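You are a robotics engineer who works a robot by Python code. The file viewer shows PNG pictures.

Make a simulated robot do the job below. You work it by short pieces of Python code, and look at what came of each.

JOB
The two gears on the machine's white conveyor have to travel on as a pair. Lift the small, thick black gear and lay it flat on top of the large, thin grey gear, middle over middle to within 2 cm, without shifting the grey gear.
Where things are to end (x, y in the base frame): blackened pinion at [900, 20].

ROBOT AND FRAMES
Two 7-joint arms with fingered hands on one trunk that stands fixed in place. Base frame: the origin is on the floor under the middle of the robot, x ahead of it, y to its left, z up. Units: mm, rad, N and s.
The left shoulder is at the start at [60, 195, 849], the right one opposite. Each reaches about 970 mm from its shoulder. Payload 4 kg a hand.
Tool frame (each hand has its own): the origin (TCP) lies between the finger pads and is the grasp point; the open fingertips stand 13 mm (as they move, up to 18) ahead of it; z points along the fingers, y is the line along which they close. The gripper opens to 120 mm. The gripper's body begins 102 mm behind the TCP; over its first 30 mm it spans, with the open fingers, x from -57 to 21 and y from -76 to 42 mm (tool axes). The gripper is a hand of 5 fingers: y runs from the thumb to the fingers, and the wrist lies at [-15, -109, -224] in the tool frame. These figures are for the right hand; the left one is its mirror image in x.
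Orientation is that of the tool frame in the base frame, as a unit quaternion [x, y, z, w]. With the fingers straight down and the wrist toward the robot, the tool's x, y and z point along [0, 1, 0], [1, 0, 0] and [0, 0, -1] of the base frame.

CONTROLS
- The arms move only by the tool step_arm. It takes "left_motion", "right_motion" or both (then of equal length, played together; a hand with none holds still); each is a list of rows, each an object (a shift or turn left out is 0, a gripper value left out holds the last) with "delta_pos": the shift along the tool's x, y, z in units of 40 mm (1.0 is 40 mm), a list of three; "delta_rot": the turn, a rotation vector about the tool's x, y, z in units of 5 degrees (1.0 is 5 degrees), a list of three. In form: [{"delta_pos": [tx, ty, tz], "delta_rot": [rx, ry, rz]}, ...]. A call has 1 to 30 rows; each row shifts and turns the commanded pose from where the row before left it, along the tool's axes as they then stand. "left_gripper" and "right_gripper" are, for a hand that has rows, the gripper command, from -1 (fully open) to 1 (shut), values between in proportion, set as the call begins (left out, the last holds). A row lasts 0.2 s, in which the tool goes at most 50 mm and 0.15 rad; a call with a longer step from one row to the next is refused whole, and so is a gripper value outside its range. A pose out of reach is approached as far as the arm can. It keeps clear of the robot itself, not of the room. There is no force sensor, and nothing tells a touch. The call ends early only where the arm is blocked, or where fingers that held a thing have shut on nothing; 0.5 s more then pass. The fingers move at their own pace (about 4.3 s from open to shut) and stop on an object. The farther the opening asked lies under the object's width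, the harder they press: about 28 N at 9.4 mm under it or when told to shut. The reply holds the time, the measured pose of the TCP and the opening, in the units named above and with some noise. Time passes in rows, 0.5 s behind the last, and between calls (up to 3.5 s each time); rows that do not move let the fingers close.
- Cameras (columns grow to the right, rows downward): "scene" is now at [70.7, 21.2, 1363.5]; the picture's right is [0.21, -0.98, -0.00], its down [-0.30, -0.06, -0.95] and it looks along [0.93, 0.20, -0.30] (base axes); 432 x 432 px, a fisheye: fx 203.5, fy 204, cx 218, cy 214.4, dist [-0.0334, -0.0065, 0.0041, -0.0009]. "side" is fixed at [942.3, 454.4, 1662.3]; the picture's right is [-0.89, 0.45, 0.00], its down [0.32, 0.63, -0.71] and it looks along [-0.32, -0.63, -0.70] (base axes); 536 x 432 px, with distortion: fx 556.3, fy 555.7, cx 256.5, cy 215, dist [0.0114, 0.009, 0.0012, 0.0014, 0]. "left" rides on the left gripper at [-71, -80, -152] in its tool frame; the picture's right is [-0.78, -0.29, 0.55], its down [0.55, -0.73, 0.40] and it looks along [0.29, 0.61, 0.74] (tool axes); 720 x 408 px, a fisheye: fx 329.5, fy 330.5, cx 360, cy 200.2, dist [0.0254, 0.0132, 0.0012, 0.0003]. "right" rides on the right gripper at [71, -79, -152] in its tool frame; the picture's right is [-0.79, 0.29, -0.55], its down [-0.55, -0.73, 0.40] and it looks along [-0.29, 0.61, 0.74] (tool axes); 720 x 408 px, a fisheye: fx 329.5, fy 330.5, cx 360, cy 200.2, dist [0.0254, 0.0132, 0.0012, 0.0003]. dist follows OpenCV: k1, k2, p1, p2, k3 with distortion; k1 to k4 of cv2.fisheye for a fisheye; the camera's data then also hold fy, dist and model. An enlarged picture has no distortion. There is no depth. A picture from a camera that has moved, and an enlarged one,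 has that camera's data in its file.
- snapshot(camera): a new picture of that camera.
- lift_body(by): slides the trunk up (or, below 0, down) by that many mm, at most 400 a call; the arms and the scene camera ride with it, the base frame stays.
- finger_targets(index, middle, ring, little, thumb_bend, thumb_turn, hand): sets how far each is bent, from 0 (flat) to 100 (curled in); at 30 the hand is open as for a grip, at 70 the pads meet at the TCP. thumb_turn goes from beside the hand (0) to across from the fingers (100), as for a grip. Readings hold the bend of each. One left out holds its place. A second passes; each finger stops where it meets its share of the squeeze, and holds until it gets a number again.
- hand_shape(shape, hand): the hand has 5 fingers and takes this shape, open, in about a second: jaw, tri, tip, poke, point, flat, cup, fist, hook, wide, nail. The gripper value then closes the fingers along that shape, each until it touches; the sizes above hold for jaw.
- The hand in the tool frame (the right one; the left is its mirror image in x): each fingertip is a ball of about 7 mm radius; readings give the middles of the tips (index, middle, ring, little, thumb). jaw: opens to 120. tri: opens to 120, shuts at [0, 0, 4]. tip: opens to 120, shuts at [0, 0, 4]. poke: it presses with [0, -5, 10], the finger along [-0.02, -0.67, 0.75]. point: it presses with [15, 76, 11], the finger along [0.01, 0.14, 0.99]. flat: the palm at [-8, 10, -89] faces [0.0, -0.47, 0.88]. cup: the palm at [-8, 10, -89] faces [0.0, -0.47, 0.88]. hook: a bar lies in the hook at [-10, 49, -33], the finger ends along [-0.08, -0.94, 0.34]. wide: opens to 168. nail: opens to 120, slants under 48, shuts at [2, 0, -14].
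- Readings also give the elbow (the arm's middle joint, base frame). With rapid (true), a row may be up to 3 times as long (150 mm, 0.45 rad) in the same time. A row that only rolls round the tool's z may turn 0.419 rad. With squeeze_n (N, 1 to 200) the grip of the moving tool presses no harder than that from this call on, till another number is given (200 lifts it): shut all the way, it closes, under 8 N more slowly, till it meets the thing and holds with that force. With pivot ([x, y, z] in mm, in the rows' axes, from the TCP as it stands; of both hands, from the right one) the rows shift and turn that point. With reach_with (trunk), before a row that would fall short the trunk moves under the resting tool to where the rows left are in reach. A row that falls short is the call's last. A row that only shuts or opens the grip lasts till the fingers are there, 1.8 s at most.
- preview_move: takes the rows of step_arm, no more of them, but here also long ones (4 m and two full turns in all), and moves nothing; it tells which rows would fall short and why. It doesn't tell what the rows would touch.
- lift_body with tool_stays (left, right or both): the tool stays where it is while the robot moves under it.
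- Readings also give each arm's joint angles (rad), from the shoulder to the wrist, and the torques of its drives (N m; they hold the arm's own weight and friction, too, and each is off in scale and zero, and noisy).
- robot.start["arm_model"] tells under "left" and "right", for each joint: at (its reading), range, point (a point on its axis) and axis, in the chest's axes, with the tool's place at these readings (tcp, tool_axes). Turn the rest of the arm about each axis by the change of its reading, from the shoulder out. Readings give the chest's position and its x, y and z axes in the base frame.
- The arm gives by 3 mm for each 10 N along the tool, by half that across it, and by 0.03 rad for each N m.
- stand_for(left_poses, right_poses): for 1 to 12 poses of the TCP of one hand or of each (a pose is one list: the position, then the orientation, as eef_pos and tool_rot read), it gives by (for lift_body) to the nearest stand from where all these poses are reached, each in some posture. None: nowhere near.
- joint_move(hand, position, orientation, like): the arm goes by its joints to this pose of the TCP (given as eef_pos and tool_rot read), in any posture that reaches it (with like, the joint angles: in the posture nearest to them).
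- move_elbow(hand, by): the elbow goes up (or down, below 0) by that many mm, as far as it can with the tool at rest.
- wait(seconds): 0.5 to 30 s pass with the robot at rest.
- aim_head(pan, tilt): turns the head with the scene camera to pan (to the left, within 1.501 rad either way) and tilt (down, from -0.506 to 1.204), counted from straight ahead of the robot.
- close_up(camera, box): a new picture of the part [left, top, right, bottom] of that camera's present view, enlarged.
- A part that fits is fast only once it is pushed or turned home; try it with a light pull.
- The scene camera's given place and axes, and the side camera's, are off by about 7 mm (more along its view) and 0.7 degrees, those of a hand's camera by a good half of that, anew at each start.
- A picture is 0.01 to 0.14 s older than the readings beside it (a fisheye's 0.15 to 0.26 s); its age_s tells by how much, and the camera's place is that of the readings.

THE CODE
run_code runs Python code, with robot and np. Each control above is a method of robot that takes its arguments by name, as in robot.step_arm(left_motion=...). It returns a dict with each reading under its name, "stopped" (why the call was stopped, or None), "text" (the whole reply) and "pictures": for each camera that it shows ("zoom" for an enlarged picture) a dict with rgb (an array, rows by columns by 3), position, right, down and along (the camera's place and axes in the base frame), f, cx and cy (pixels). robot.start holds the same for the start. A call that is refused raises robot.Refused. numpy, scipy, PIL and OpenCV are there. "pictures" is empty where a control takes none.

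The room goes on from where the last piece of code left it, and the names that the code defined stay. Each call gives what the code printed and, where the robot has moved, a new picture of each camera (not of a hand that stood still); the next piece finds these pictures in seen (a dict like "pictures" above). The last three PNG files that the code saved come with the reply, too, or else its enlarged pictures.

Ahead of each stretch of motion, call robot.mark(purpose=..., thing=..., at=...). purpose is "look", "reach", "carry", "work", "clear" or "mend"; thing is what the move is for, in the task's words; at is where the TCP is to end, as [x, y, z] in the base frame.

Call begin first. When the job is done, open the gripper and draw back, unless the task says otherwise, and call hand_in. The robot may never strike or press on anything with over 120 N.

Request:
begin()

```text
The code runs in /workdir/runs/start0.
time: 0.0
left_eef_pos: [514.9, 133.6, 1235.5]
left_tool_rot: [0.708, 0.706, -0.001, -0.001]
left_grip_width: 119.9
left_shape: jaw
left_bend: [30.0, 30.0, 30.0, 30.0, 30.0, 97.0]
left_fingertips: [[-5.8, 66.5, 5.4], [11.6, 66.8, 5.2], [28.5, 67.7, -0.6], [42.6, 69.5, -18.0], [0.1, -67.2, 1.4]]
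left_joint angles: [-0.658, 0.328, 0.169, 0.747, -0.742, 1.728, 0.44]
left_joint torques: [-4.38, -10.71, 1.28, -5.89, -0.97, -0.97, 0.02]
left_elbow: [175.0, 215.3, 1182.3]
right_eef_pos: [499.6, -226.4, 1222.2]
right_tool_rot: [0.707, 0.707, 0.0, 0.0]
right_grip_width: 119.7
right_shape: jaw
right_bend: [30.0, 30.0, 30.0, 30.0, 30.0, 97.0]
right_fingertips: [[6.0, 66.4, 4.4], [-10.5, 66.1, 4.1], [-27.8, 67.3, 0.5], [-42.2, 69.8, -18.5], [0.1, -66.0, 2.1]]
right_joint angles: [-0.305, 0.136, 0.372, 0.955, -0.679, 1.644, 0.347]
right_joint torques: [-3.58, -9.05, 2.36, -5.93, -1.07, -0.87, 0.03]
right_elbow: [136.3, -275.5, 1184.7]
trunk travel left (down, up): [-271.0, 319.0]
chest position: [1.1, -0.6, 847.5]
chest axes: [[1.0, 0.0, -0.0013], [0.0, 1.0, 0.0003], [0.0013, -0.0003, 1.0]]
head pan, tilt: [0.215, 0.307]
at 0 s; pictures: scene, right, left, side
```

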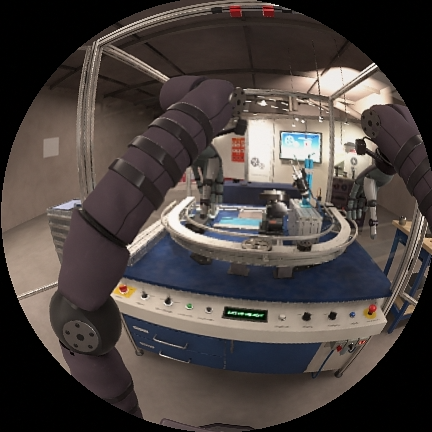

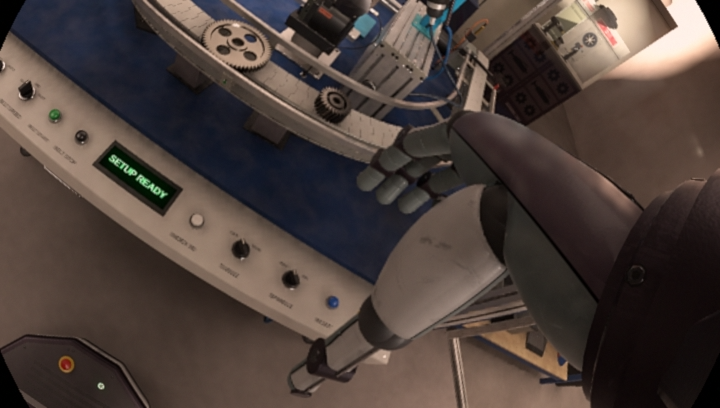

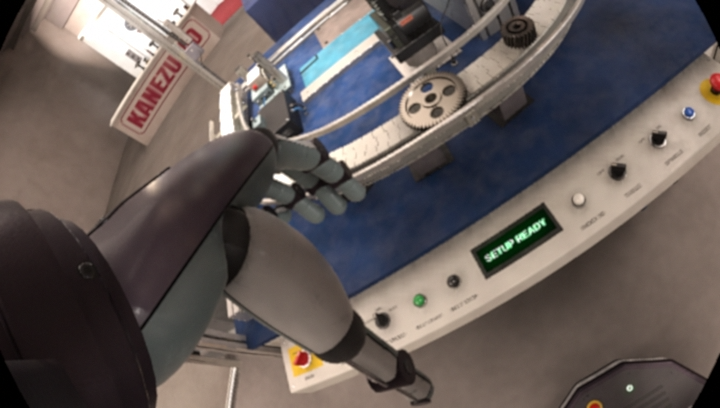

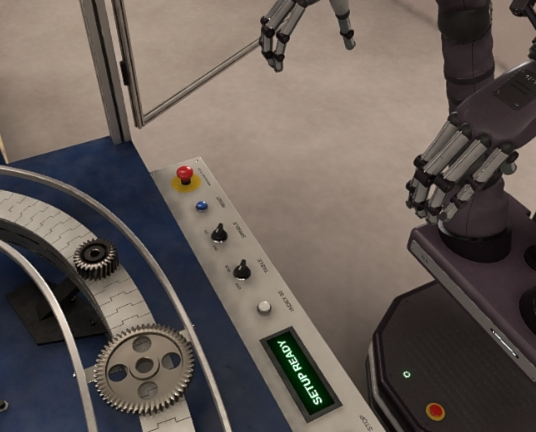

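```python
from PIL import Image
import cv2
print(robot.start.keys())
for k,v in robot.start['pictures'].items():
    print(k,{a:b for a,b in v.items() if a!='rgb'})
print(robot.start['arm_model'])
z1=robot.close_up(camera='side',box=[50,215,210,425])
z2=robot.close_up(camera='right',box=[190,0,380,140])
z3=robot.close_up(camera='left',box=[380,0,560,140])
for z in (z1,z2,z3):
    print({a:(b if a!='rgb' else b.shape) for a,b in z['pictures']['zoom'].items()})
```

```text
dict_keys(['stopped', 'text', 'time', 'left_eef_pos', 'left_tool_rot', 'left_grip_width', 'left_shape', 'left_bend', 'left_fingertips', 'left_joint angles', 'left_joint torques', 'left_elbow', 'right_eef_pos', 'right_tool_rot', 'right_grip_width', 'right_shape', 'right_bend', 'right_fingertips', 'right_joint angles', 'right_joint torques', 'right_elbow', 'trunk travel left (down, up)', 'chest position', 'chest axes', 'head pan, tilt', 'pictures', 'arm_model'])
scene {'position': array([  70.7,   21.2, 1363.5]), 'right': array([ 2.134e-01, -9.770e-01, -5.000e-04]), 'down': array([-0.2964, -0.0642, -0.9529]), 'along': array([ 0.9309,  0.2035, -0.3032]), 'f': 203.5, 'cx': 218.0, 'cy': 214.4, 'fy': 204.0, 'dist': array([-0.0334, -0.0065,  0.0041, -0.0009]), 'model': 'fisheye', 'age_s': 0.228}
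right {'position': array([ 420.1, -154.9, 1373.3]), 'right': array([ 0.2926, -0.785 ,  0.546 ]), 'down': array([-0.7352, -0.5498, -0.3966]), 'along': array([ 0.6115, -0.2854, -0.738 ]), 'f': 329.5, 'cx': 360.0, 'cy': 200.2, 'fy': 330.5, 'dist': array([0.0254, 0.0132, 0.0012, 0.0003]), 'model': 'fisheye', 'age_s': 0.205}
left {'position': array([ 436.3,   64.5, 1390.4]), 'right': array([-0.2923, -0.7849, -0.5463]), 'down': array([-0.7373,  0.5489, -0.394 ]), 'along': array([ 0.6092,  0.2876, -0.739 ]), 'f': 329.5, 'cx': 360.0, 'cy': 200.2, 'fy': 330.5, 'dist': array([0.0254, 0.0132, 0.0012, 0.0003]), 'model': 'fisheye', 'age_s': 0.238}
side {'position': array([ 942.3,  454.4, 1662.3]), 'right': array([-0.892,  0.452,  0.   ]), 'down': array([ 0.3185,  0.6285, -0.7096]), 'along': array([-0.3207, -0.633 , -0.7046]), 'f': 556.3, 'cx': 256.5, 'cy': 215.0, 'fy': 555.7, 'dist': array([0.0114, 0.009 , 0.0012, 0.0014, 0.    ]), 'model': 'radial', 'age_s': 0.08}
{'left': {'at': [-0.65729, 0.32865, 0.17, 0.74648, -0.74089, 1.7284, 0.44017], 'range': [[-2.25147, 2.25147], [-1.46608, 2.05949], [-2.56563, 2.56563], [0.03491, 2.56563], [-2.86234, 2.86234], [-2.00713, 2.00713], [-3.00197, 3.00197]], 'point': [[59.1, 137.8, -155.8], [58.9, 194.9, 0.3], [85.7, 209.6, 101.5], [172.4, 215.0, 335.4], [231.2, 192.3, 436.6], [401.9, 149.8, 613.0], [444.2, 149.8, 557.1]], 'axis': [[-0.0013, 0.3432, 0.9393], [0.6114, 0.7436, -0.2708], [-0.2542, -0.1395, -0.957], [0.7293, 0.6222, -0.2845], [-0.618, 0.4207, -0.6642], [0.3399, 0.9047, 0.2568], [-0.6031, 0.0002, 0.7977]], 'slides': [False, False, False, False, False, False, False], 'tcp': [510.9, 134.7, 389.5], 'tool_axes': [[0.0, 1.0, -0.0003], [1.0, 0.0, 0.0017], [0.0017, -0.0003, -1.0]]}, 'right': {'at': [-0.30473, 0.13631, 0.37245, 0.95504, -0.67858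, 1.64445, 0.34784], 'range': [[-2.25147, 2.25147], [-1.46608, 2.05949], [-2.56563, 2.56563], [0.03491, 2.56563], [-2.86234, 2.86234], [-2.00713, 2.00713], [-3.00197, 3.00197]], 'point': [[59.1, -137.5, -155.7], [58.9, -194.4, 0.4], [72.4, -226.2, 100.3], [133.1, -276.8, 336.9], [200.0, -261.3, 434.5], [386.8, -240.4, 597.9], [429.0, -240.4, 542.1]], 'axis': [[0.0013, 0.3427, -0.9395], [-0.3004, 0.8962, 0.3265], [0.1284, -0.3012, 0.9449], [-0.6238, 0.7161, 0.313], [0.7036, 0.3401, 0.624], [-0.272, 0.9401, -0.2057], [0.603, -0.0001, -0.7977]], 'slides': [False, False, False, False, False, False, False], 'tcp': [495.8, -225.5, 374.4], 'tool_axes': [[-0.0001, 1.0, -0.0002], [1.0, 0.0001, 0.0015], [0.0015, -0.0002, -1.0]]}}
{'position': array([ 942.3,  454.4, 1662.3]), 'right': array([-0.892,  0.452,  0.   ]), 'down': array([ 0.3185,  0.6285, -0.7096]), 'along': array([-0.3207, -0.633 , -0.7046]), 'f': 1151.4, 'cx': 529.7, 'cy': 0.1, 'age_s': 0.08, 'rgb': (434, 536, 3)}
{'position': array([ 420.1, -154.9, 1373.3]), 'right': array([ 0.2926, -0.785 ,  0.546 ]), 'down': array([-0.7352, -0.5498, -0.3966]), 'along': array([ 0.6115, -0.2854, -0.738 ]), 'f': 1015.5, 'cx': 650.4, 'cy': 835.4, 'age_s': 0.205, 'rgb': (720, 720, 3)}
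{'position': array([ 436.3,   64.5, 1390.4]), 'right': array([-0.2923, -0.7849, -0.5463]), 'down': array([-0.7373,  0.5489, -0.394 ]), 'along': array([ 0.6092,  0.2876, -0.739 ]), 'f': 995.4, 'cx': -61.0, 'cy': 841.1, 'age_s': 0.238, 'rgb': (720, 720, 3)}
at 0 s; pictures: 002_zoom.png, 003_zoom.png, 004_zoom.png
```

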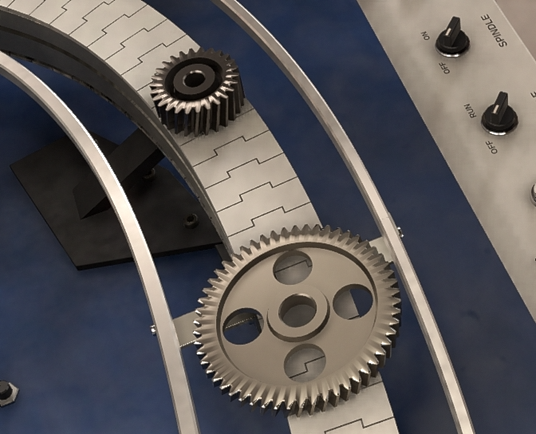

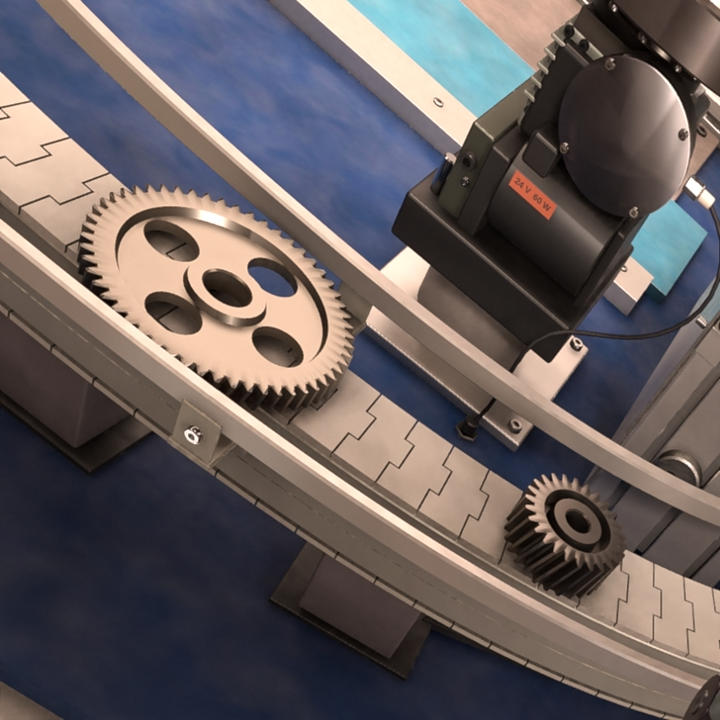

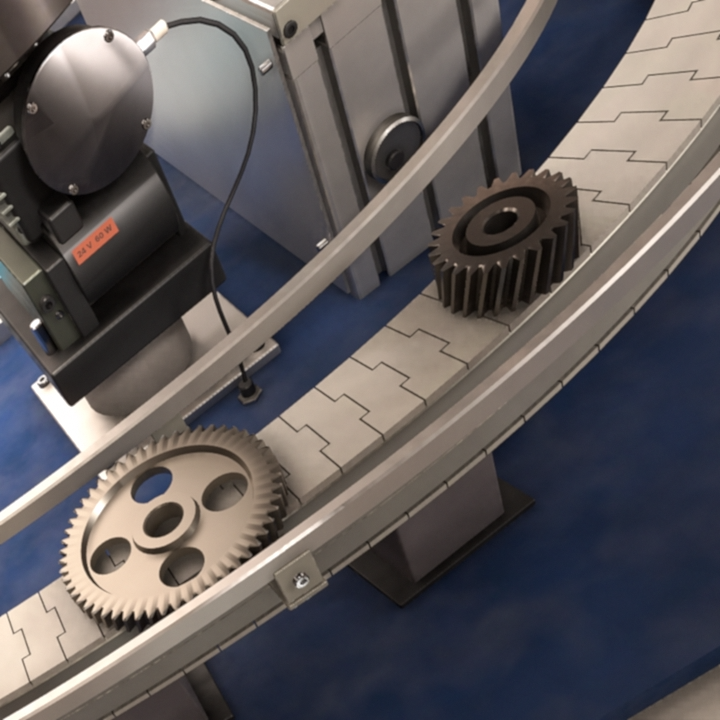

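```python
Z={'side':z1['pictures']['zoom'],'right':z2['pictures']['zoom'],'left':z3['pictures']['zoom']}
def ray(c,u,v):
    if 'dist' in c and c.get('model'):
        K=np.array([[c['f'],0,c['cx']],[0,c.get('fy',c['f']),c['cy']],[0,0,1]])
        p=np.array([[[u,v]]],float)
        if c['model']=='fisheye': q=cv2.fisheye.undistortPoints(p,K,np.array(c['dist'],float))
        else: q=cv2.undistortPoints(p,K,np.array(c['dist'],float))
        x,y=q[0,0]
    else:
        x=(u-c['cx'])/c['f']; y=(v-c['cy'])/c['f']
    d=np.array(c['along'])+x*np.array(c['right'])+y*np.array(c['down'])
    return np.array(c['position'],float),d/np.linalg.norm(d)
def proj(c,P):
    P=np.atleast_2d(np.array(P,float))-np.array(c['position'])
    Q=np.stack([P@c['right'],P@c['down'],P@c['along']],1)
    if 'dist' in c and c.get('model'):
        K=np.array([[c['f'],0,c['cx']],[0,c.get('fy',c['f']),c['cy']],[0,0,1]])
        if c['model']=='fisheye': q,_=cv2.fisheye.projectPoints(Q[None],np.zeros(3),np.zeros(3),K,np.array(c['dist'],float))
        else: q,_=cv2.projectPoints(Q,np.zeros(3),np.zeros(3),K,np.array(c['dist'],float))
        return q.reshape(-1,2)
    return np.stack([c['cx']+c['f']*Q[:,0]/Q[:,2],c['cy']+c['f']*Q[:,1]/Q[:,2]],1)
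def tri(obs):
    A=np.zeros((3,3));b=np.zeros(3);R=[]
    for c,u,v in obs:
        o,d=ray(c,u,v);M=np.eye(3)-np.outer(d,d);A+=M;b+=M@o;R.append((o,M))
    P=np.linalg.solve(A,b)
    return P,[round(float(np.linalg.norm(M@(P-o))),1) for o,M in R]
def onz(c,u,v,z):
    o,d=ray(c,u,v);return o+d*(z-o[2])/d[2]
np.set_printoptions(precision=1,suppress=True)
G=[(Z['side'],297,310),(Z['right'],228,289),(Z['left'],163,519)]
Pn=[(Z['side'],194,77),(Z['right'],577,521),(Z['left'],501,222)]
for o in (G,Pn):
    print(tri(o),tri(o[1:]),tri(o[:2]),tri(o[::2]))
a=robot.close_up(camera='side',box=[60,225,135,290])
b=robot.close_up(camera='scene',box=[225,190,345,290])
c=robot.close_up(camera='right',box=[290,60,380,150])
```

```text
(array([897.5,  25.1, 964.5]), [3.7, 3.5, 5.3]) (array([890.2,  25.5, 969.3]), [3.8, 3.8]) (array([898.9,  25.8, 968.3]), [1.7, 1.7]) (array([898.2,  22.5, 959.5]), [3.5, 3.5])
(array([ 904.6, -192.2,  982.6]), [5.4, 3.4, 6.4]) (array([ 897.5, -188.6,  985.9]), [4.1, 4.1]) (array([ 905.9, -191.3,  987.1]), [2.7, 2.7]) (array([ 905.6, -196.9,  977.6]), [5.1, 5.1])
at 0 s; pictures: 005_zoom.png, 006_zoom.png, 007_zoom.png
```

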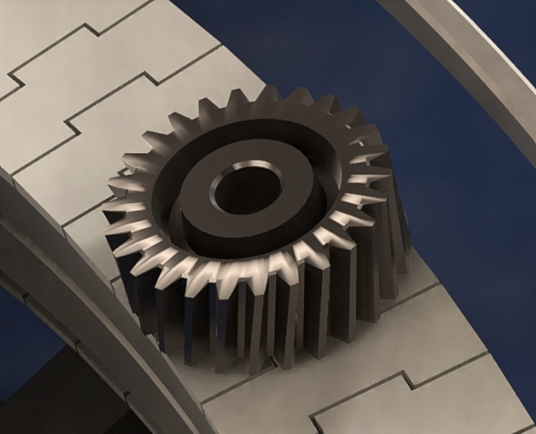

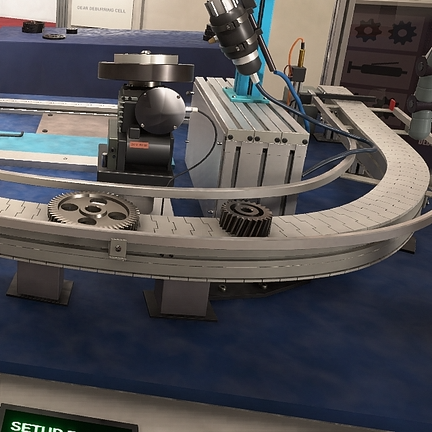

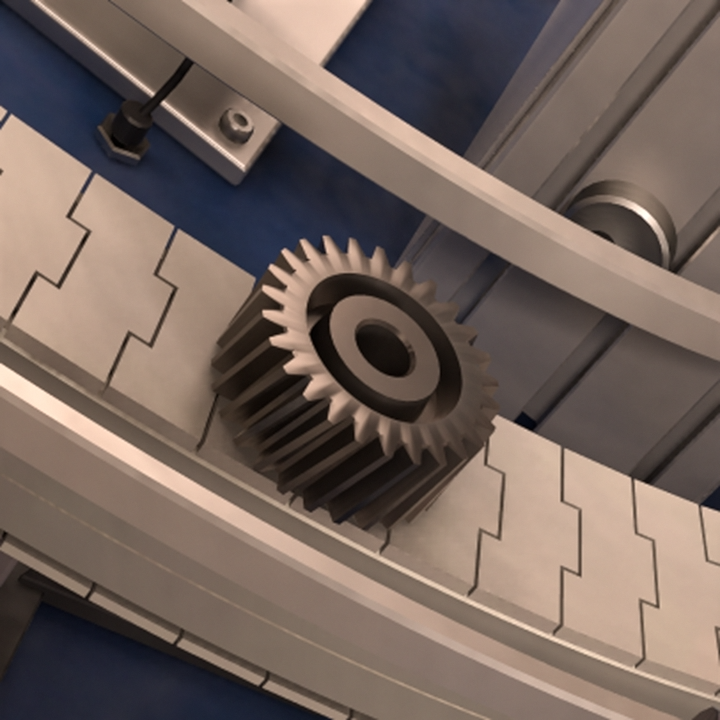

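```python
A=a['pictures']['zoom'];B=b['pictures']['zoom'];C=c['pictures']['zoom']
print(tri([(A,246,186),(C,385,347),(B,246,208)]))
print(tri([(A,246,186),(C,385,347),(B,246,208),(Z['left'],501,222)]))
print(tri(G+[(B,94,208)]))
for zt in (983,):
    cen=onz(A,246,186,zt);print('A',cen)
    for p in [(103,208),(392,172),(270,86),(226,298),(122,158),(355,245)]:
        q=onz(A,*p,zt-2);print(q,np.linalg.norm((q-cen)[:2]))
    cen=onz(C,385,347,zt);print('C',cen)
    for p in [(264,289),(497,385),(327,237),(415,455),(303,397),(472,334)]:
        q=onz(C,*p,zt-2);print(q,np.linalg.norm((q-cen)[:2]))
cen=onz(Z['side'],297,310,965)
for p in [(194,325),(401,305),(300,226),(300,414)]:
    q=onz(Z['side'],*p,962);print(q,np.linalg.norm((q-cen)[:2]))
# bolt on near rail
print('bolt',tri([(Z['right'],193,435),(Z['left'],301,580),(B,118,249)]),tri([(Z['right'],193,435),(Z['left'],301,580),(B,118,249),(Z['side'],402,232)]))
d=robot.close_up(camera='scene',box=[270,225,320,275])
e=robot.close_up(camera='scene',box=[230,222,280,272])
f=robot.close_up(camera='left',box=[480,0,560,80])
```

```text
(array([ 906.3, -193.8,  985.8]), [1.2, 4.0, 3.6])
(array([ 904.9, -193.4,  983.4]), [3.4, 4.0, 4.8, 7.5])
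(array([897.3,  24.2, 965.5]), [2.9, 3.6, 6.0, 3.4])
A [ 907.2 -197.2  983. ]
[ 939.9 -207.8  981. ] 34.42424398047613
[ 874.  -187.4  981. ] 34.61758774849152
[ 892.8 -229.1  981. ] 35.05613636047416
[ 920.8 -166.4  981. ] 33.58853779397089
[ 931.8 -221.9  981. ] 34.888543831484036
[ 888.7 -168.7  981. ] 33.942892930288146
C [ 908.5 -190.1  983. ]
[ 899.5 -158.2  981. ] 33.1065616071524
[ 927.2 -219.6  981. ] 34.952748431948116
[ 931.  -163.6  981. ] 34.75265086964391
[ 885.3 -210.2  981. ] 30.715573141933948
[ 876.7 -179.9  981. ] 33.33413656287627
[ 937.3 -207.4  981. ] 33.64363395783178
[964.9  -0.2 962. ] 68.95620421902116
[835.1  48.7 962. ] 69.86922093399322
[875.7 -43.4 962. ] 69.8306283255133
[921.7  91.6 962. ] 72.81296350886925
bolt (array([805.1, -12.2, 953.4]), [4.1, 3.8, 2.9]) (array([808.8, -12.3, 950.5]), [3.9, 4.4, 2.9, 1.3])
at 0 s; pictures: 008_zoom.png, 009_zoom.png, 010_zoom.png
```

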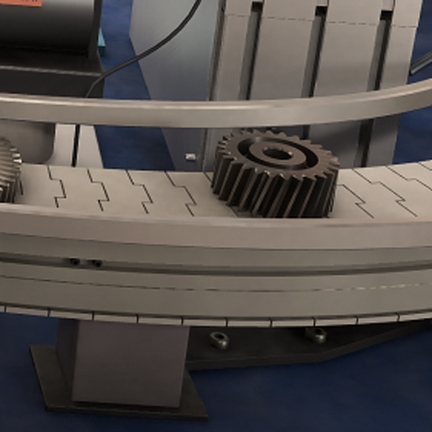

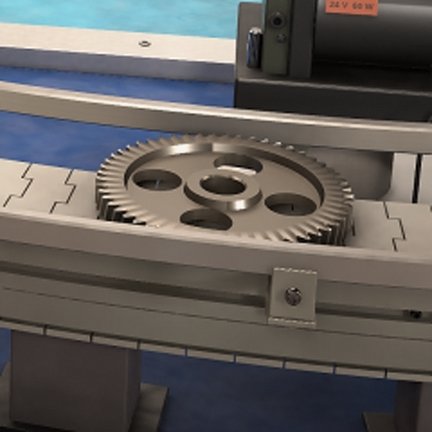

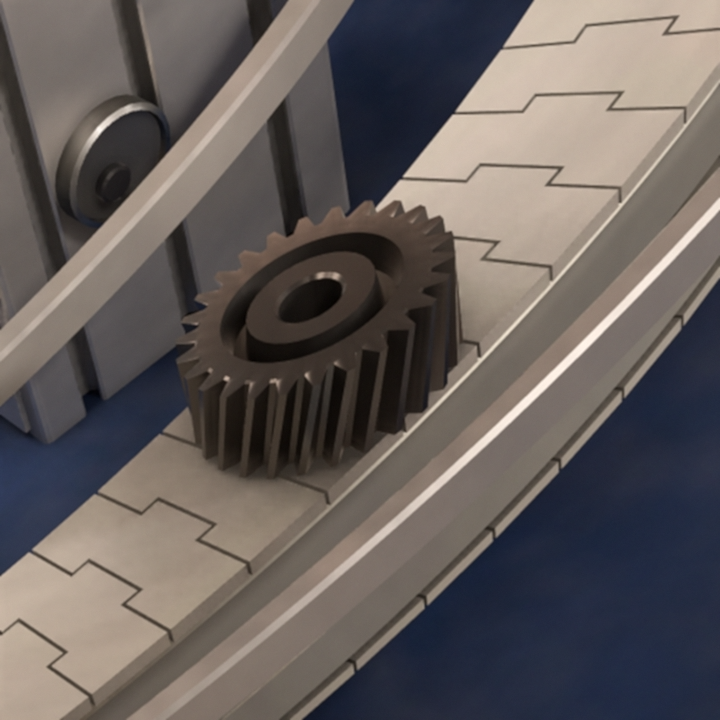

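```python
D=d['pictures']['zoom'];E=e['pictures']['zoom'];F=f['pictures']['zoom']
# pinion bottom: lowest silhouette point
def bottomz(c,cenuv,uv,R=34,zt=983):
    cen=onz(c,*cenuv,zt)
    zs=np.arange(900,985,0.5)
    r=np.array([np.linalg.norm((onz(c,*uv,z)-cen)[:2]) for z in zs])
    i=np.where(np.diff(np.sign(r-R)))[0]
    return zs[i]
print(bottomz(A,(246,186),(250,374)),bottomz(A,(246,186),(220,373)),bottomz(F,(310,296),(272,476)),bottomz(F,(310,296),(342,462)),bottomz(D,(278,152),(272,217)))
def ortho(c,z,x0=760,x1=1080,y0=-340,y1=120,s=1.5):
    xs=np.arange(x1,x0,-1/s);ys=np.arange(y1,y0,-1/s)
    X,Y=np.meshgrid(xs,ys,indexing='ij')
    uv=proj(c,np.stack([X.ravel(),Y.ravel(),np.full(X.size,z)],1)).astype(np.float32).reshape(*X.shape,2)
    im=cv2.remap(np.ascontiguousarray(c['rgb']),uv[...,0],uv[...,1],cv2.INTER_LINEAR)
    for x in range(800,x1,50):
        r=int((x1-x)*s);cv2.line(im,(0,r),(im.shape[1],r),(0,255,0),1);cv2.putText(im,str(x),(0,r-2),0,0.4,(255,255,0))
    for y in range(-300,y1,50):
        r=int((y1-y)*s);cv2.line(im,(r,0),(r,im.shape[0]),(0,255,0),1);cv2.putText(im,str(y),(r+2,10),0,0.4,(255,255,0))
    return im
S2=robot.close_up(camera='side',box=[0,160,260,432])['pictures']['zoom']
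for z in (945,975):
    ims=[ortho(c,z) for c in (S2,Z['right'],Z['left'],B)]
    Image.fromarray(np.vstack([np.hstack(ims[:2]),np.hstack(ims[2:])])).save(f'o{z}.png')
```

```text
[952.5] [952.5] [902.5 955. ] [954.5] [921.5 955. ]
at 0 s; pictures: o945.png, o975.png
```

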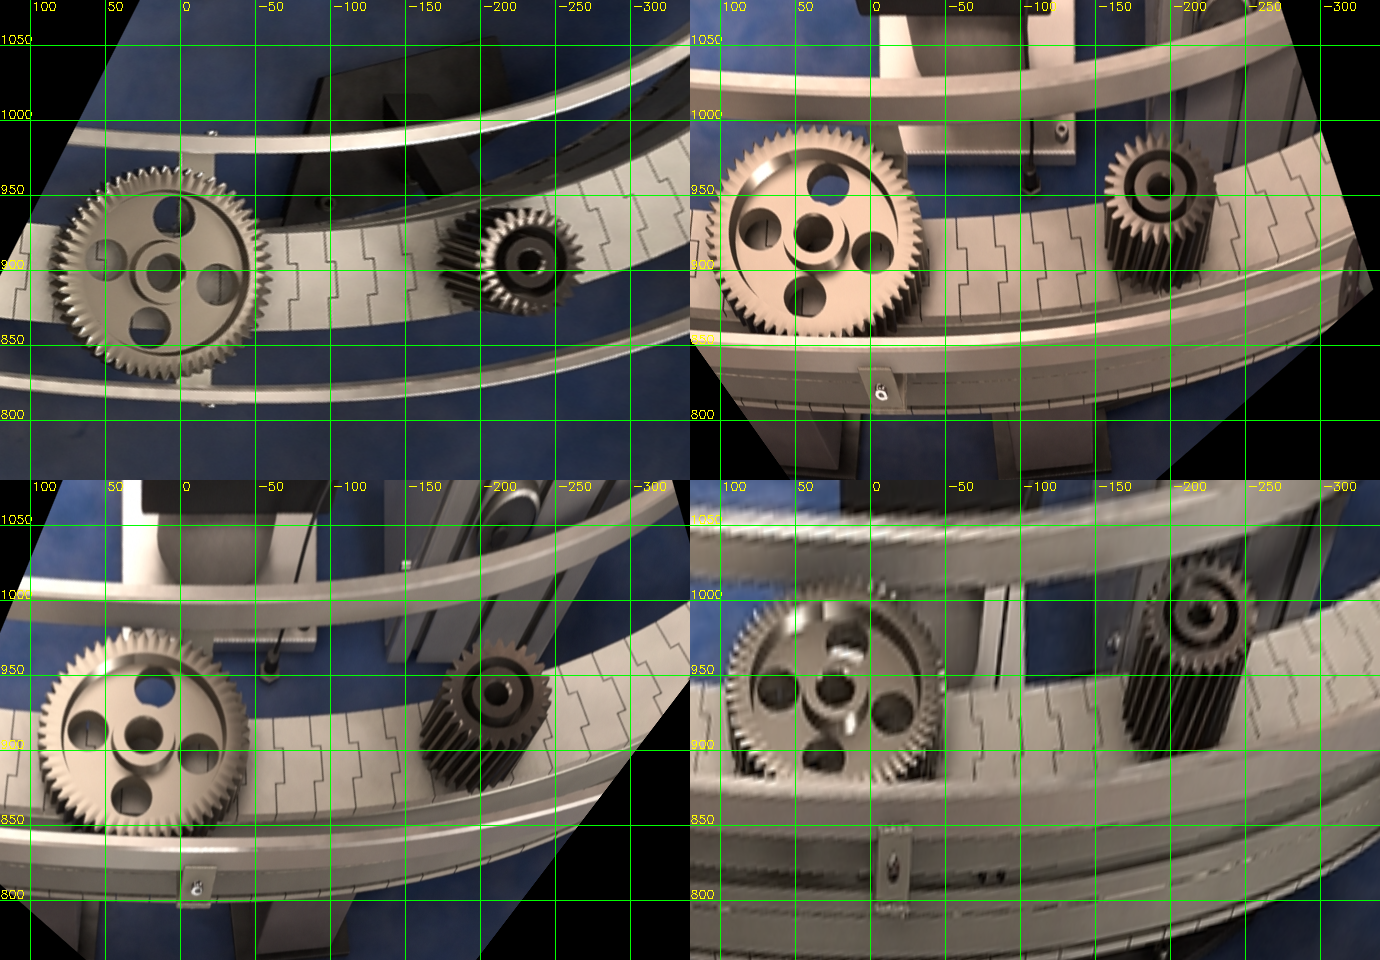

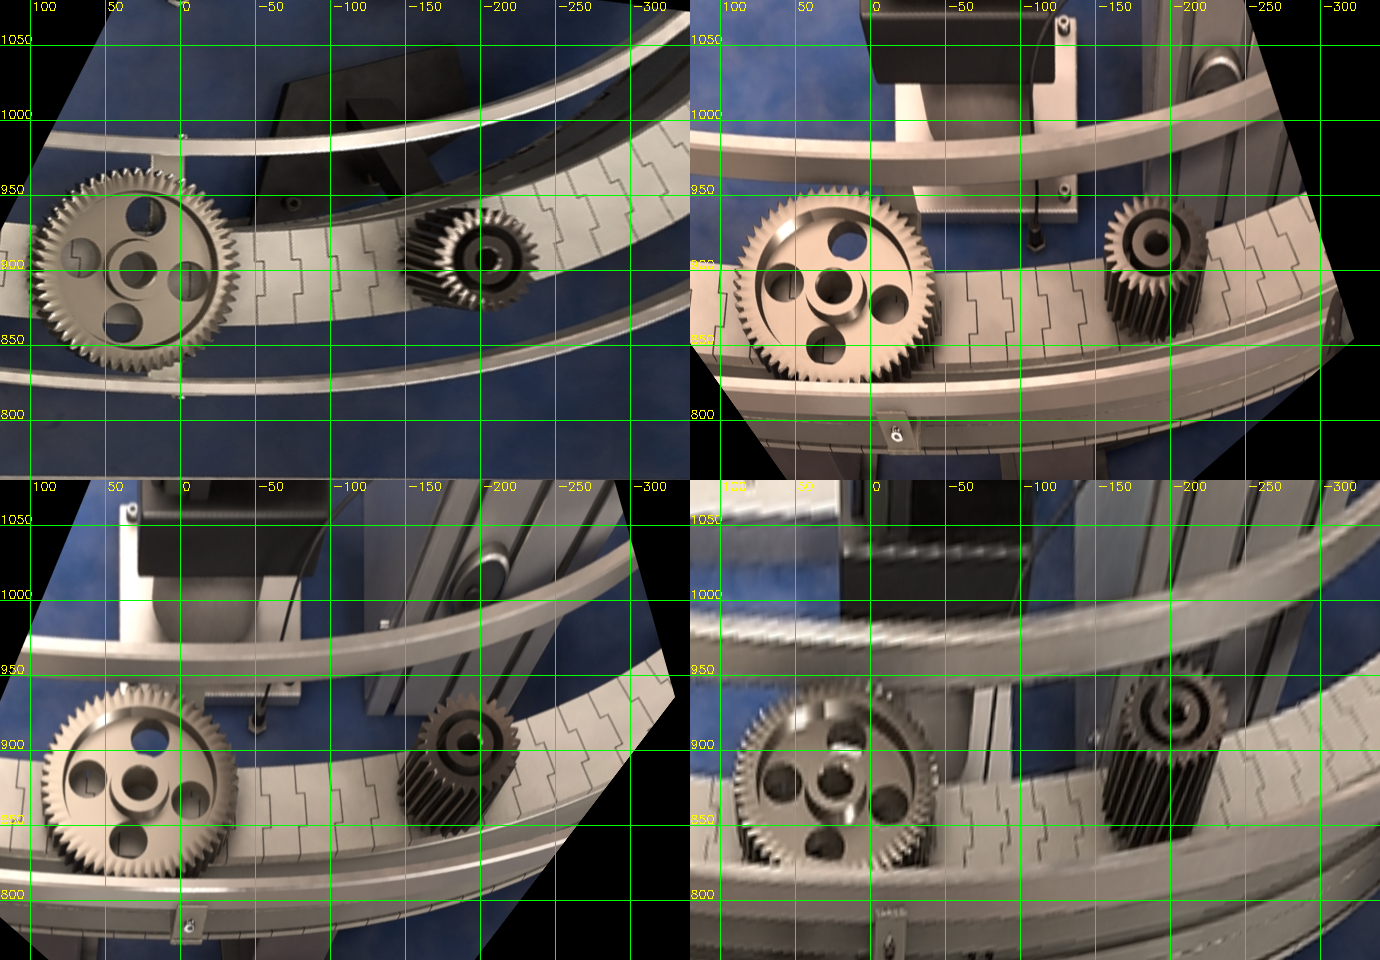

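```python
from scipy.spatial.transform import Rotation as Rot, Slerp
def ori(psi,th,al=0):
    psi,th,al=np.radians([psi,th,al])
    y=np.array([np.cos(psi),np.sin(psi),0]);l=np.array([np.sin(psi),-np.cos(psi),0]);up=np.array([0,0,1.])
    z=np.sin(th)*l-np.cos(th)*up
    R=np.stack([np.cross(y,z),y,z],1)
    return Rot.from_rotvec(l*al)*Rot.from_matrix(R)
def pose(p,R): return list(map(float,p))+list(map(float,R.as_quat()))
for (p1,p2,th,al) in [(0,0,0,0),(45,55,30,0),(50,60,35,3),(52,62,40,0),(55,55,40,3),(55,65,45,0)]:
    R1,R2=ori(p1,th,al),ori(p2,th,al)
    w1=np.array([906,-193,974])+R1.apply([-15,-109,-224]);w2=np.array([898,22,990])+R2.apply([-15,-109,-224])
    r=robot.stand_for(right_poses=[pose([906,-193,974],R1),pose([906,-193,1030],R1),pose([898,22,1030],R2),pose([898,22,990],R2)])
    print(p1,p2,th,al,R1.as_matrix()[2,1].round(2),w1,w2,np.linalg.norm(w1[:2]-[60,-195]).round(),np.linalg.norm(w2[:2]-[60,-195]).round(),r['text'] if isinstance(r,dict) else r)
g=robot.close_up(camera='scene',box=[200,0,432,330])
h=robot.close_up(camera='scene',box=[250,140,350,240])
```

```text
0 0 0 0 0.0 [ 797. -208. 1198.] [ 789.    7. 1214.] 737.0 756.0 by: None
45 55 30 0 -0.0 [ 758.9 -200.1 1175.5] [ 754.4  -10.5 1191.5] 699.0 718.0 by: None
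50 60 35 3 0.05 [ 740.6 -209.4 1160.1] [ 737.9  -22.9 1176.1] 681.0 699.0 by: None
52 62 40 0 0.0 [ 734.5 -197.3 1155.2] [ 729.8  -12.  1171.2] 674.0 694.0 by: None
55 55 40 3 0.05 [ 729.6 -213.9 1149.3] [ 721.6    1.1 1165.3] 670.0 690.0 by: None
55 65 45 0 0.0 [ 722.4 -197.5 1143. ] [ 718.   -14.3 1159. ] 662.0 682.0 by: 300.0
at 0 s; pictures: scene, side, 018_zoom.png, 019_zoom.png
```

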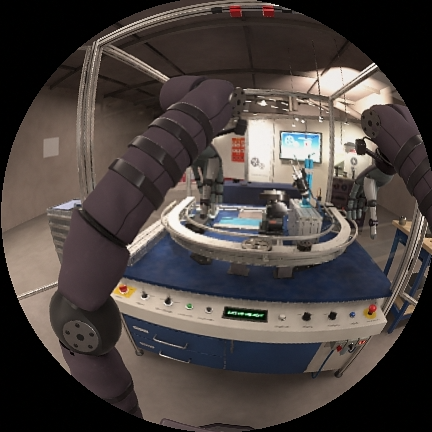

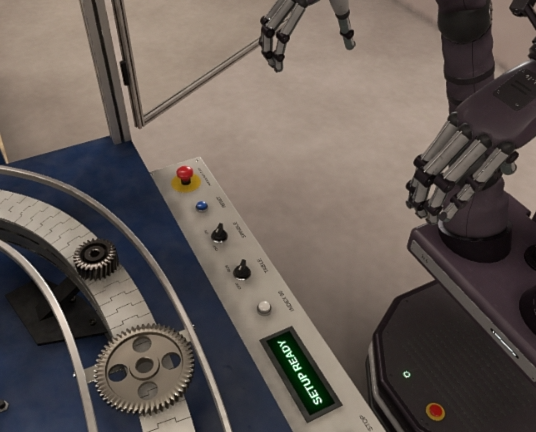

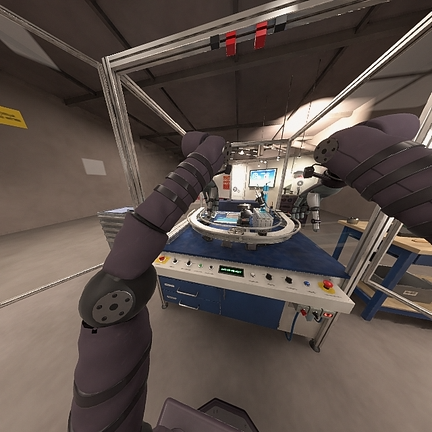

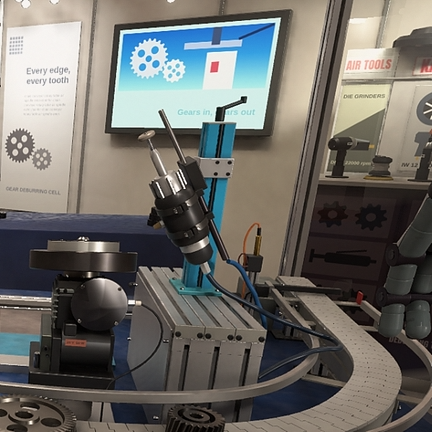

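```python
M=robot.start['arm_model']['right']
at=np.array(M['at']);pts=np.array(M['point']);axs=np.array(M['axis']);rng=np.array(M['range'])
def fk(q):
    R=Rot.identity();t=np.zeros(3);P=[]
    for i in range(7):
        P.append(R.apply(pts[i])+t)
        Ri=Rot.from_rotvec(axs[i]/np.linalg.norm(axs[i])*(q[i]-at[i]));ti=pts[i]-Ri.apply(pts[i])
        t=R.apply(ti)+t;R=R*Ri
    return R.apply(M['tcp'])+t,R*Rot.from_matrix(np.array(M['tool_axes']).T),np.array(P)
for q4 in (0.035,0.2,0.4,0.6,0.8,0.955,1.2):
    q=at.copy();q[3]=q4;P=fk(q)[2];print(q4,np.linalg.norm(P[5]-P[1]).round(1))
for (p1,p2,th,al) in [(55,65,40,3),(55,65,40,5),(55,65,42,4),(55,65,45,0),(55,65,45,3),(60,60,45,3),(60,68,45,5),(55,65,35,8),(60,70,50,0),(60,70,50,3)]:
    R1,R2=ori(p1,th,al),ori(p2,th,al)
    w2=np.array([898,22,990])+R2.apply([-15,-109,-224])
    r=robot.stand_for(right_poses=[pose([906,-193,974],R1),pose([906,-193,1030],R1),pose([898,22,1030],R2),pose([898,22,990],R2)])
    print(p1,p2,th,al,w2,np.linalg.norm(w2[:2]-[60,-195]).round(),r['text'])
```

```text
0.035 710.9
0.2 717.0
0.4 717.9
0.6 711.6
0.8 698.2
0.955 683.1
1.2 650.9
55 65 40 3 [ 727.9  -29.3 1165.3] 688.0 by: None
55 65 40 5 [ 725.4  -34.7 1161. ] 684.0 by: None
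55 65 42 4 [ 721.1  -29.1 1158.5] 682.0 by: 300.0
55 65 45 0 [ 718.   -14.3 1159. ] 682.0 by: 300.0
55 65 45 3 [ 714.3  -22.2 1153.1] 677.0 by: 300.0
60 60 45 3 [ 711.2   -6.  1153.1] 678.0 by: 300.0
60 68 45 5 [ 714.8  -37.  1148.9] 674.0 by: 300.0
55 65 35 8 [ 735.8  -50.9 1165.1] 691.0 by: None
60 70 50 0 [ 708.5  -25.  1145.5] 670.0 by: 300.0
60 70 50 3 [ 705.8  -32.5 1139.6] 666.0 by: 300.0
at 0 s; pictures: scene, side
```

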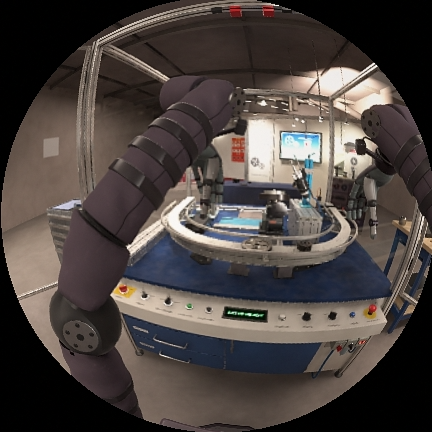

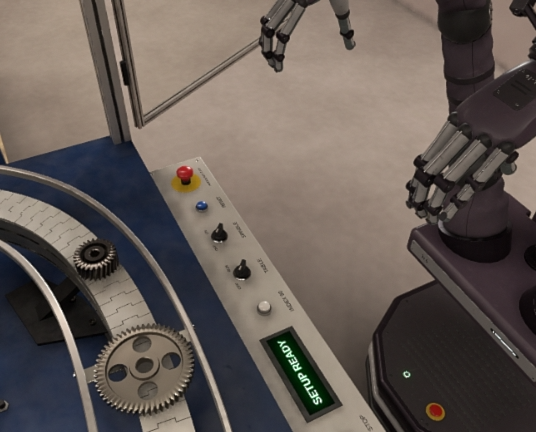

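```python
def cur(r): return np.array(r['right_eef_pos'],float),Rot.from_quat(r['right_tool_rot'])
def rows_from(p0,R0,poses):
    rows=[]
    for p,R in poses:
        rows.append({'delta_pos':(R0.inv().apply(np.array(p)-p0)/40).tolist(),'delta_rot':(np.degrees((R0.inv()*R).as_rotvec())/5).tolist()})
        p0,R0=np.array(p,float),R
    return rows
def ease(n): 
    t=np.arange(1,n+1)/n; return t*t*(3-2*t)
def bez(ctrl,R0,R1,n):
    from scipy.special import comb
    ctrl=np.array(ctrl,float);k=len(ctrl)-1;u=np.linspace(0,1,400)
    Cv=sum(comb(k,i)*(u**i*(1-u)**(k-i))[:,None]*ctrl[i] for i in range(k+1))
    L=np.r_[0,np.cumsum(np.linalg.norm(np.diff(Cv,axis=0),axis=1))];L/=L[-1]
    sl=Slerp([0,1],Rot.concatenate([R0,R1]))
    return [(np.array([np.interp(s,L,Cv[:,j]) for j in range(3)]),sl(min(s,1))) for s in ease(n)]
def show(r):
    for k in ('stopped','time','right_eef_pos','right_tool_rot','right_grip_width','right_bend','right_fingertips','right_joint angles','right_joint torques','right_elbow','chest position'): print(k,r.get(k))
    p,R=cur(r);print('tips',p+R.apply(r['right_fingertips']))
Rg=ori(55,42,3);Rp=ori(65,42,3)
lg=np.array([np.sin(np.radians(55)),-np.cos(np.radians(55)),0])
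pin=np.array([905,-193,983.]);Pg=pin-7*lg+[0,0,-10]
robot.mark(purpose='reach',thing='small black gear',at=Pg.tolist())
r=robot.lift_body(by=300,tool_stays='right');show(r)
r=robot.hand_shape(shape='tri',hand='right');show(r)
p0,R0=cur(r)
Ppre=Pg+[-8,0,55]
path=bez([p0,[760,-205,1170],Ppre+[-20,0,70],Ppre],R0,Rg,20)
rows=rows_from(p0,R0,path)
print(robot.preview_move(right_motion=rows)['text'])
```

```text
stopped None
time 5.0
right_eef_pos [499.8, -225.9, 1221.3]
right_tool_rot [0.707, 0.707, 0.0, 0.0]
right_grip_width 119.8
right_bend [30.0, 30.0, 30.0, 30.0, 30.0, 97.0]
right_fingertips [[6.0, 66.4, 4.4], [-10.5, 66.1, 4.1], [-27.8, 67.3, 0.5], [-42.2, 69.8, -18.5], [0.1, -66.0, 2.1]]
right_joint angles [-0.086, -0.18, 0.213, 2.131, -0.661, 0.728, 0.588]
right_joint torques [-2.57, -7.22, 2.86, -9.53, -1.25, -0.75, 0.07]
right_elbow [34.1, -307.9, 1482.6]
chest position [2.2, 0.0, 1149.1]
tips [[ 566.2 -219.9 1216.9]
 [ 565.9 -236.4 1217.2]
 [ 567.1 -253.7 1220.8]
 [ 569.6 -268.1 1239.8]
 [ 433.8 -225.8 1219.2]]
stopped None
time 5.8
right_eef_pos [499.7, -225.9, 1221.7]
right_tool_rot [0.707, 0.707, 0.0, 0.0]
right_grip_width 119.8
right_bend [30.0, 30.0, 92.0, 93.0, 30.0, 97.0]
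right_fingertips [[7.4, 67.1, 4.6], [-8.8, 67.2, 5.4], [-24.2, -11.6, -58.7], [-38.4, -12.2, -67.8], [0.1, -66.0, 2.1]]
right_joint angles [-0.086, -0.18, 0.213, 2.131, -0.661, 0.728, 0.59]
right_joint torques [-2.59, -7.2, 2.97, -9.61, -1.26, -0.68, 0.03]
right_elbow [33.2, -308.9, 1481.3]
chest position [2.2, 0.0, 1149.0]
tips [[ 566.8 -218.5 1217.1]
 [ 566.9 -234.7 1216.3]
 [ 488.1 -250.1 1280.4]
 [ 487.5 -264.3 1289.5]
 [ 433.7 -225.8 1219.6]]
every row is in reach
right fingertips at the last pose, as now bent (base frame): [[926.0, -132.0, 1023.0], [936.0, -140.0, 1035.0], [863.0, -188.0, 1088.0], [866.0, -192.0, 1104.0], [852.0, -244.0, 1024.0]]
at 6 s; pictures: scene, left, side
```

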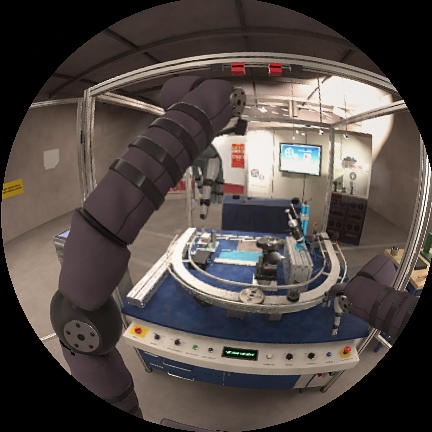

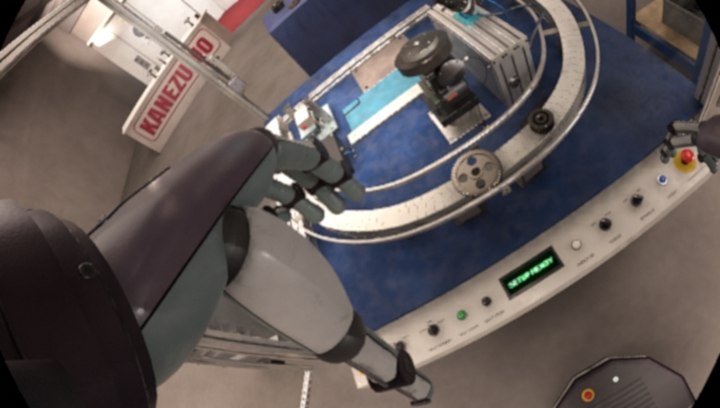

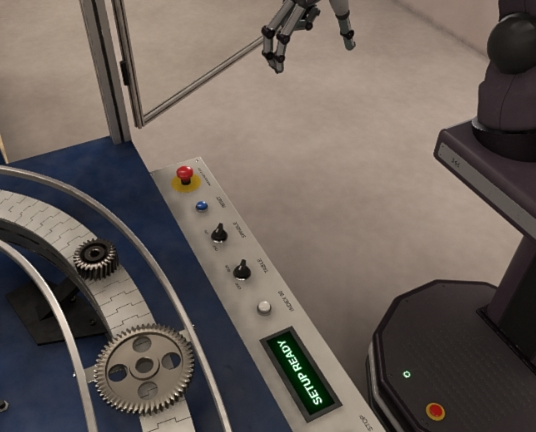

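```python
robot.mark(purpose='reach',thing='small black gear',at=Ppre.tolist())
r=robot.step_arm(right_motion=rows,right_gripper=-0.6);show(r)
print(Ppre,Rg.as_quat().round(3).tolist())
RC=r['pictures']['right'] if 'right' in r['pictures'] else robot.snapshot(camera='right')['pictures']['right']
uv=proj(RC,[pin,[898,23,966]]);print(uv)
u,v=uv[0]
k1=robot.close_up(camera='right',box=[int(u-90),int(v-90),int(u+90),int(v+90)])['pictures']['zoom']
k2=robot.close_up(camera='side',box=[30,150,200,320])['pictures']['zoom']
```

```text
stopped None
time 11.4
right_eef_pos [889.2, -188.4, 1028.9]
right_tool_rot [0.288, 0.888, -0.085, 0.349]
right_grip_width 96.2
right_bend [38.0, 38.0, 95.0, 96.0, 38.0, 98.0]
right_fingertips [[8.9, 54.8, 5.2], [-9.1, 55.5, 5.5], [-23.6, -9.6, -65.5], [-36.7, -10.9, -72.5], [0.2, -55.6, 4.3]]
right_joint angles [-0.075, 0.918, -0.082, 1.302, -1.375, -0.026, 0.068]
right_joint torques [-9.14, -24.52, 2.41, -8.85, -0.28, -0.67, 0.05]
right_elbow [361.2, -237.7, 1327.4]
chest position [2.8, -0.1, 1149.5]
tips [[ 918.2 -141.3 1021.8]
 [ 929.4 -149.  1033.7]
 [ 860.3 -183.9 1092.8]
 [ 863.3 -188.4 1106.7]
 [ 859.8 -235.4 1022.8]]
[ 891.3 -189.  1028. ] [0.29, 0.887, -0.084, 0.349]
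[[294.2 271.9]
 [304.9  -7.6]]
at 11 s; pictures: scene, right, side, 038_zoom.png, 039_zoom.png
```

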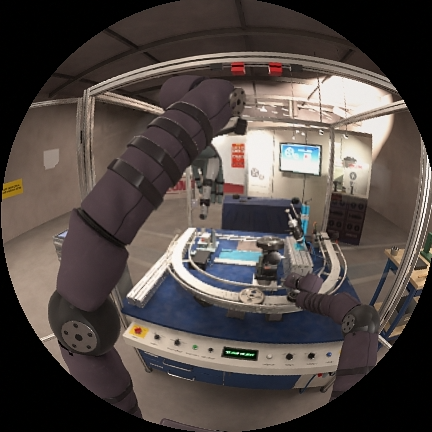

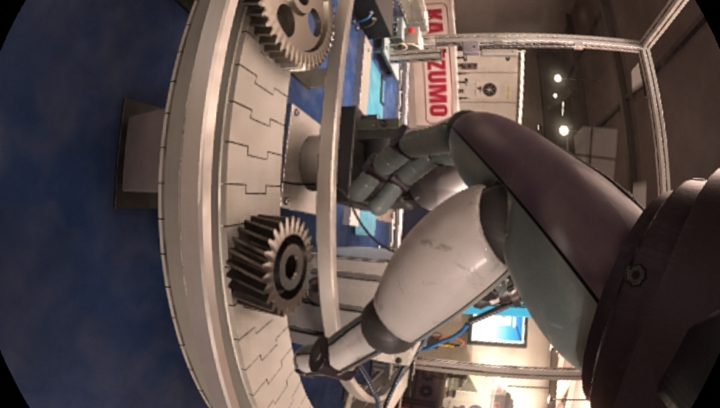

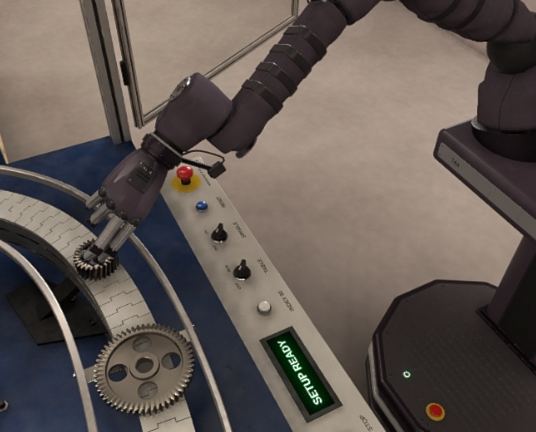

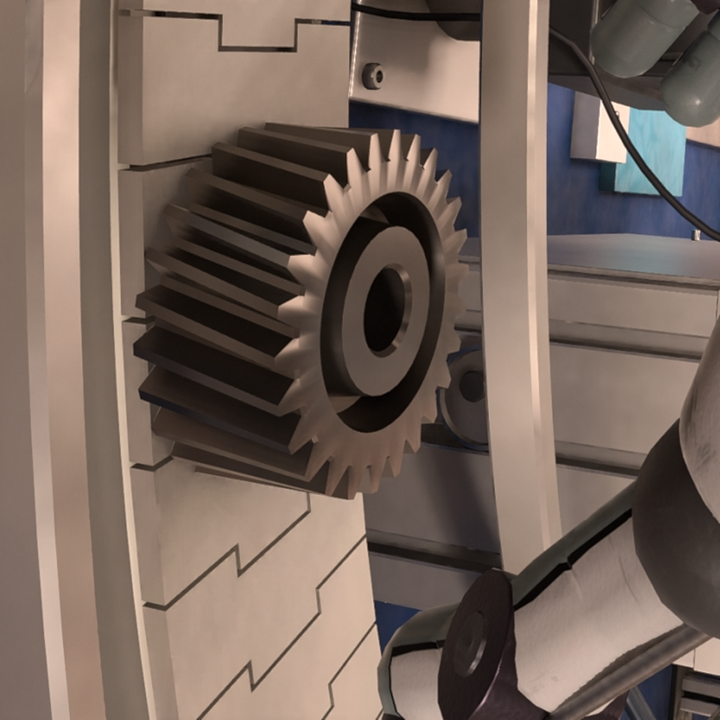

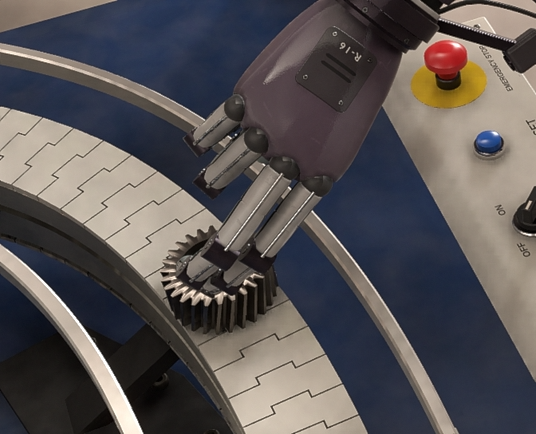

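```python
p,R=cur(r);tips=p+R.apply(r['right_fingertips'])
print(k1['position'],k1['f'])
print(tri([(k1,388,310),(A,246,186)]),tri([(k1,388,310),(C,385,347)]),tri([(k1,388,310),(A,246,186),(C,385,347),(F,310,296),(D,278,152)]))
for z in (979,983,987): print(onz(k1,388,310,z))
def circ(c,R,n=72):
    t=np.linspace(0,2*np.pi,n);return np.array(c)+np.stack([R*np.cos(t),R*np.sin(t),0*t],1)
def overlay(cam,circles=(),tips=(),name='ov.png',sc=1):
    im=cv2.resize(np.ascontiguousarray(cam['rgb']),None,fx=sc,fy=sc,interpolation=cv2.INTER_CUBIC)
    for c_,R_ in circles:
        cv2.polylines(im,[((proj(cam,circ(c_,R_))+.5)*sc-.5).round().astype(np.int32)],True,(0,255,0),1)
    for t in tips:
        uv=(proj(cam,t)[0]+.5)*sc-.5;rad=7*cam['f']/((t-cam['position'])@cam['along'])*sc
        cv2.circle(im,tuple(int(round(x)) for x in uv),int(rad),(255,255,0),1)
    Image.fromarray(im).save(name)
k3=robot.close_up(camera='right',box=[200,160,430,390])['pictures']['zoom']
k4=robot.close_up(camera='side',box=[60,220,140,290])['pictures']['zoom']
cs=[(pin,34),(pin,16.5),(pin,8.5),(pin-[0,0,30],34)]
overlay(k3,cs,tips[[0,1,4]],'ov1.png');overlay(k4,cs,tips[[0,1,4]],'ov2.png',1.5);overlay(k1,cs,tips[[0,1,4]],'ov3.png')
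```

```text
[ 715.6 -167.2 1090.5] 1142.2
(array([ 906.3, -192.6,  983.1]), [3.4, 3.4]) (array([ 923.9, -191.9,  970.4]), [0.7, 0.7]) (array([ 904.8, -193.1,  982.8]), [3.2, 4.0, 4.0, 5.9, 5.8])
[ 908.6 -190.7  979. ]
[ 901.6 -189.8  983. ]
[ 894.7 -189.   987. ]
at 11 s; pictures: ov1.png, ov2.png, ov3.png
```

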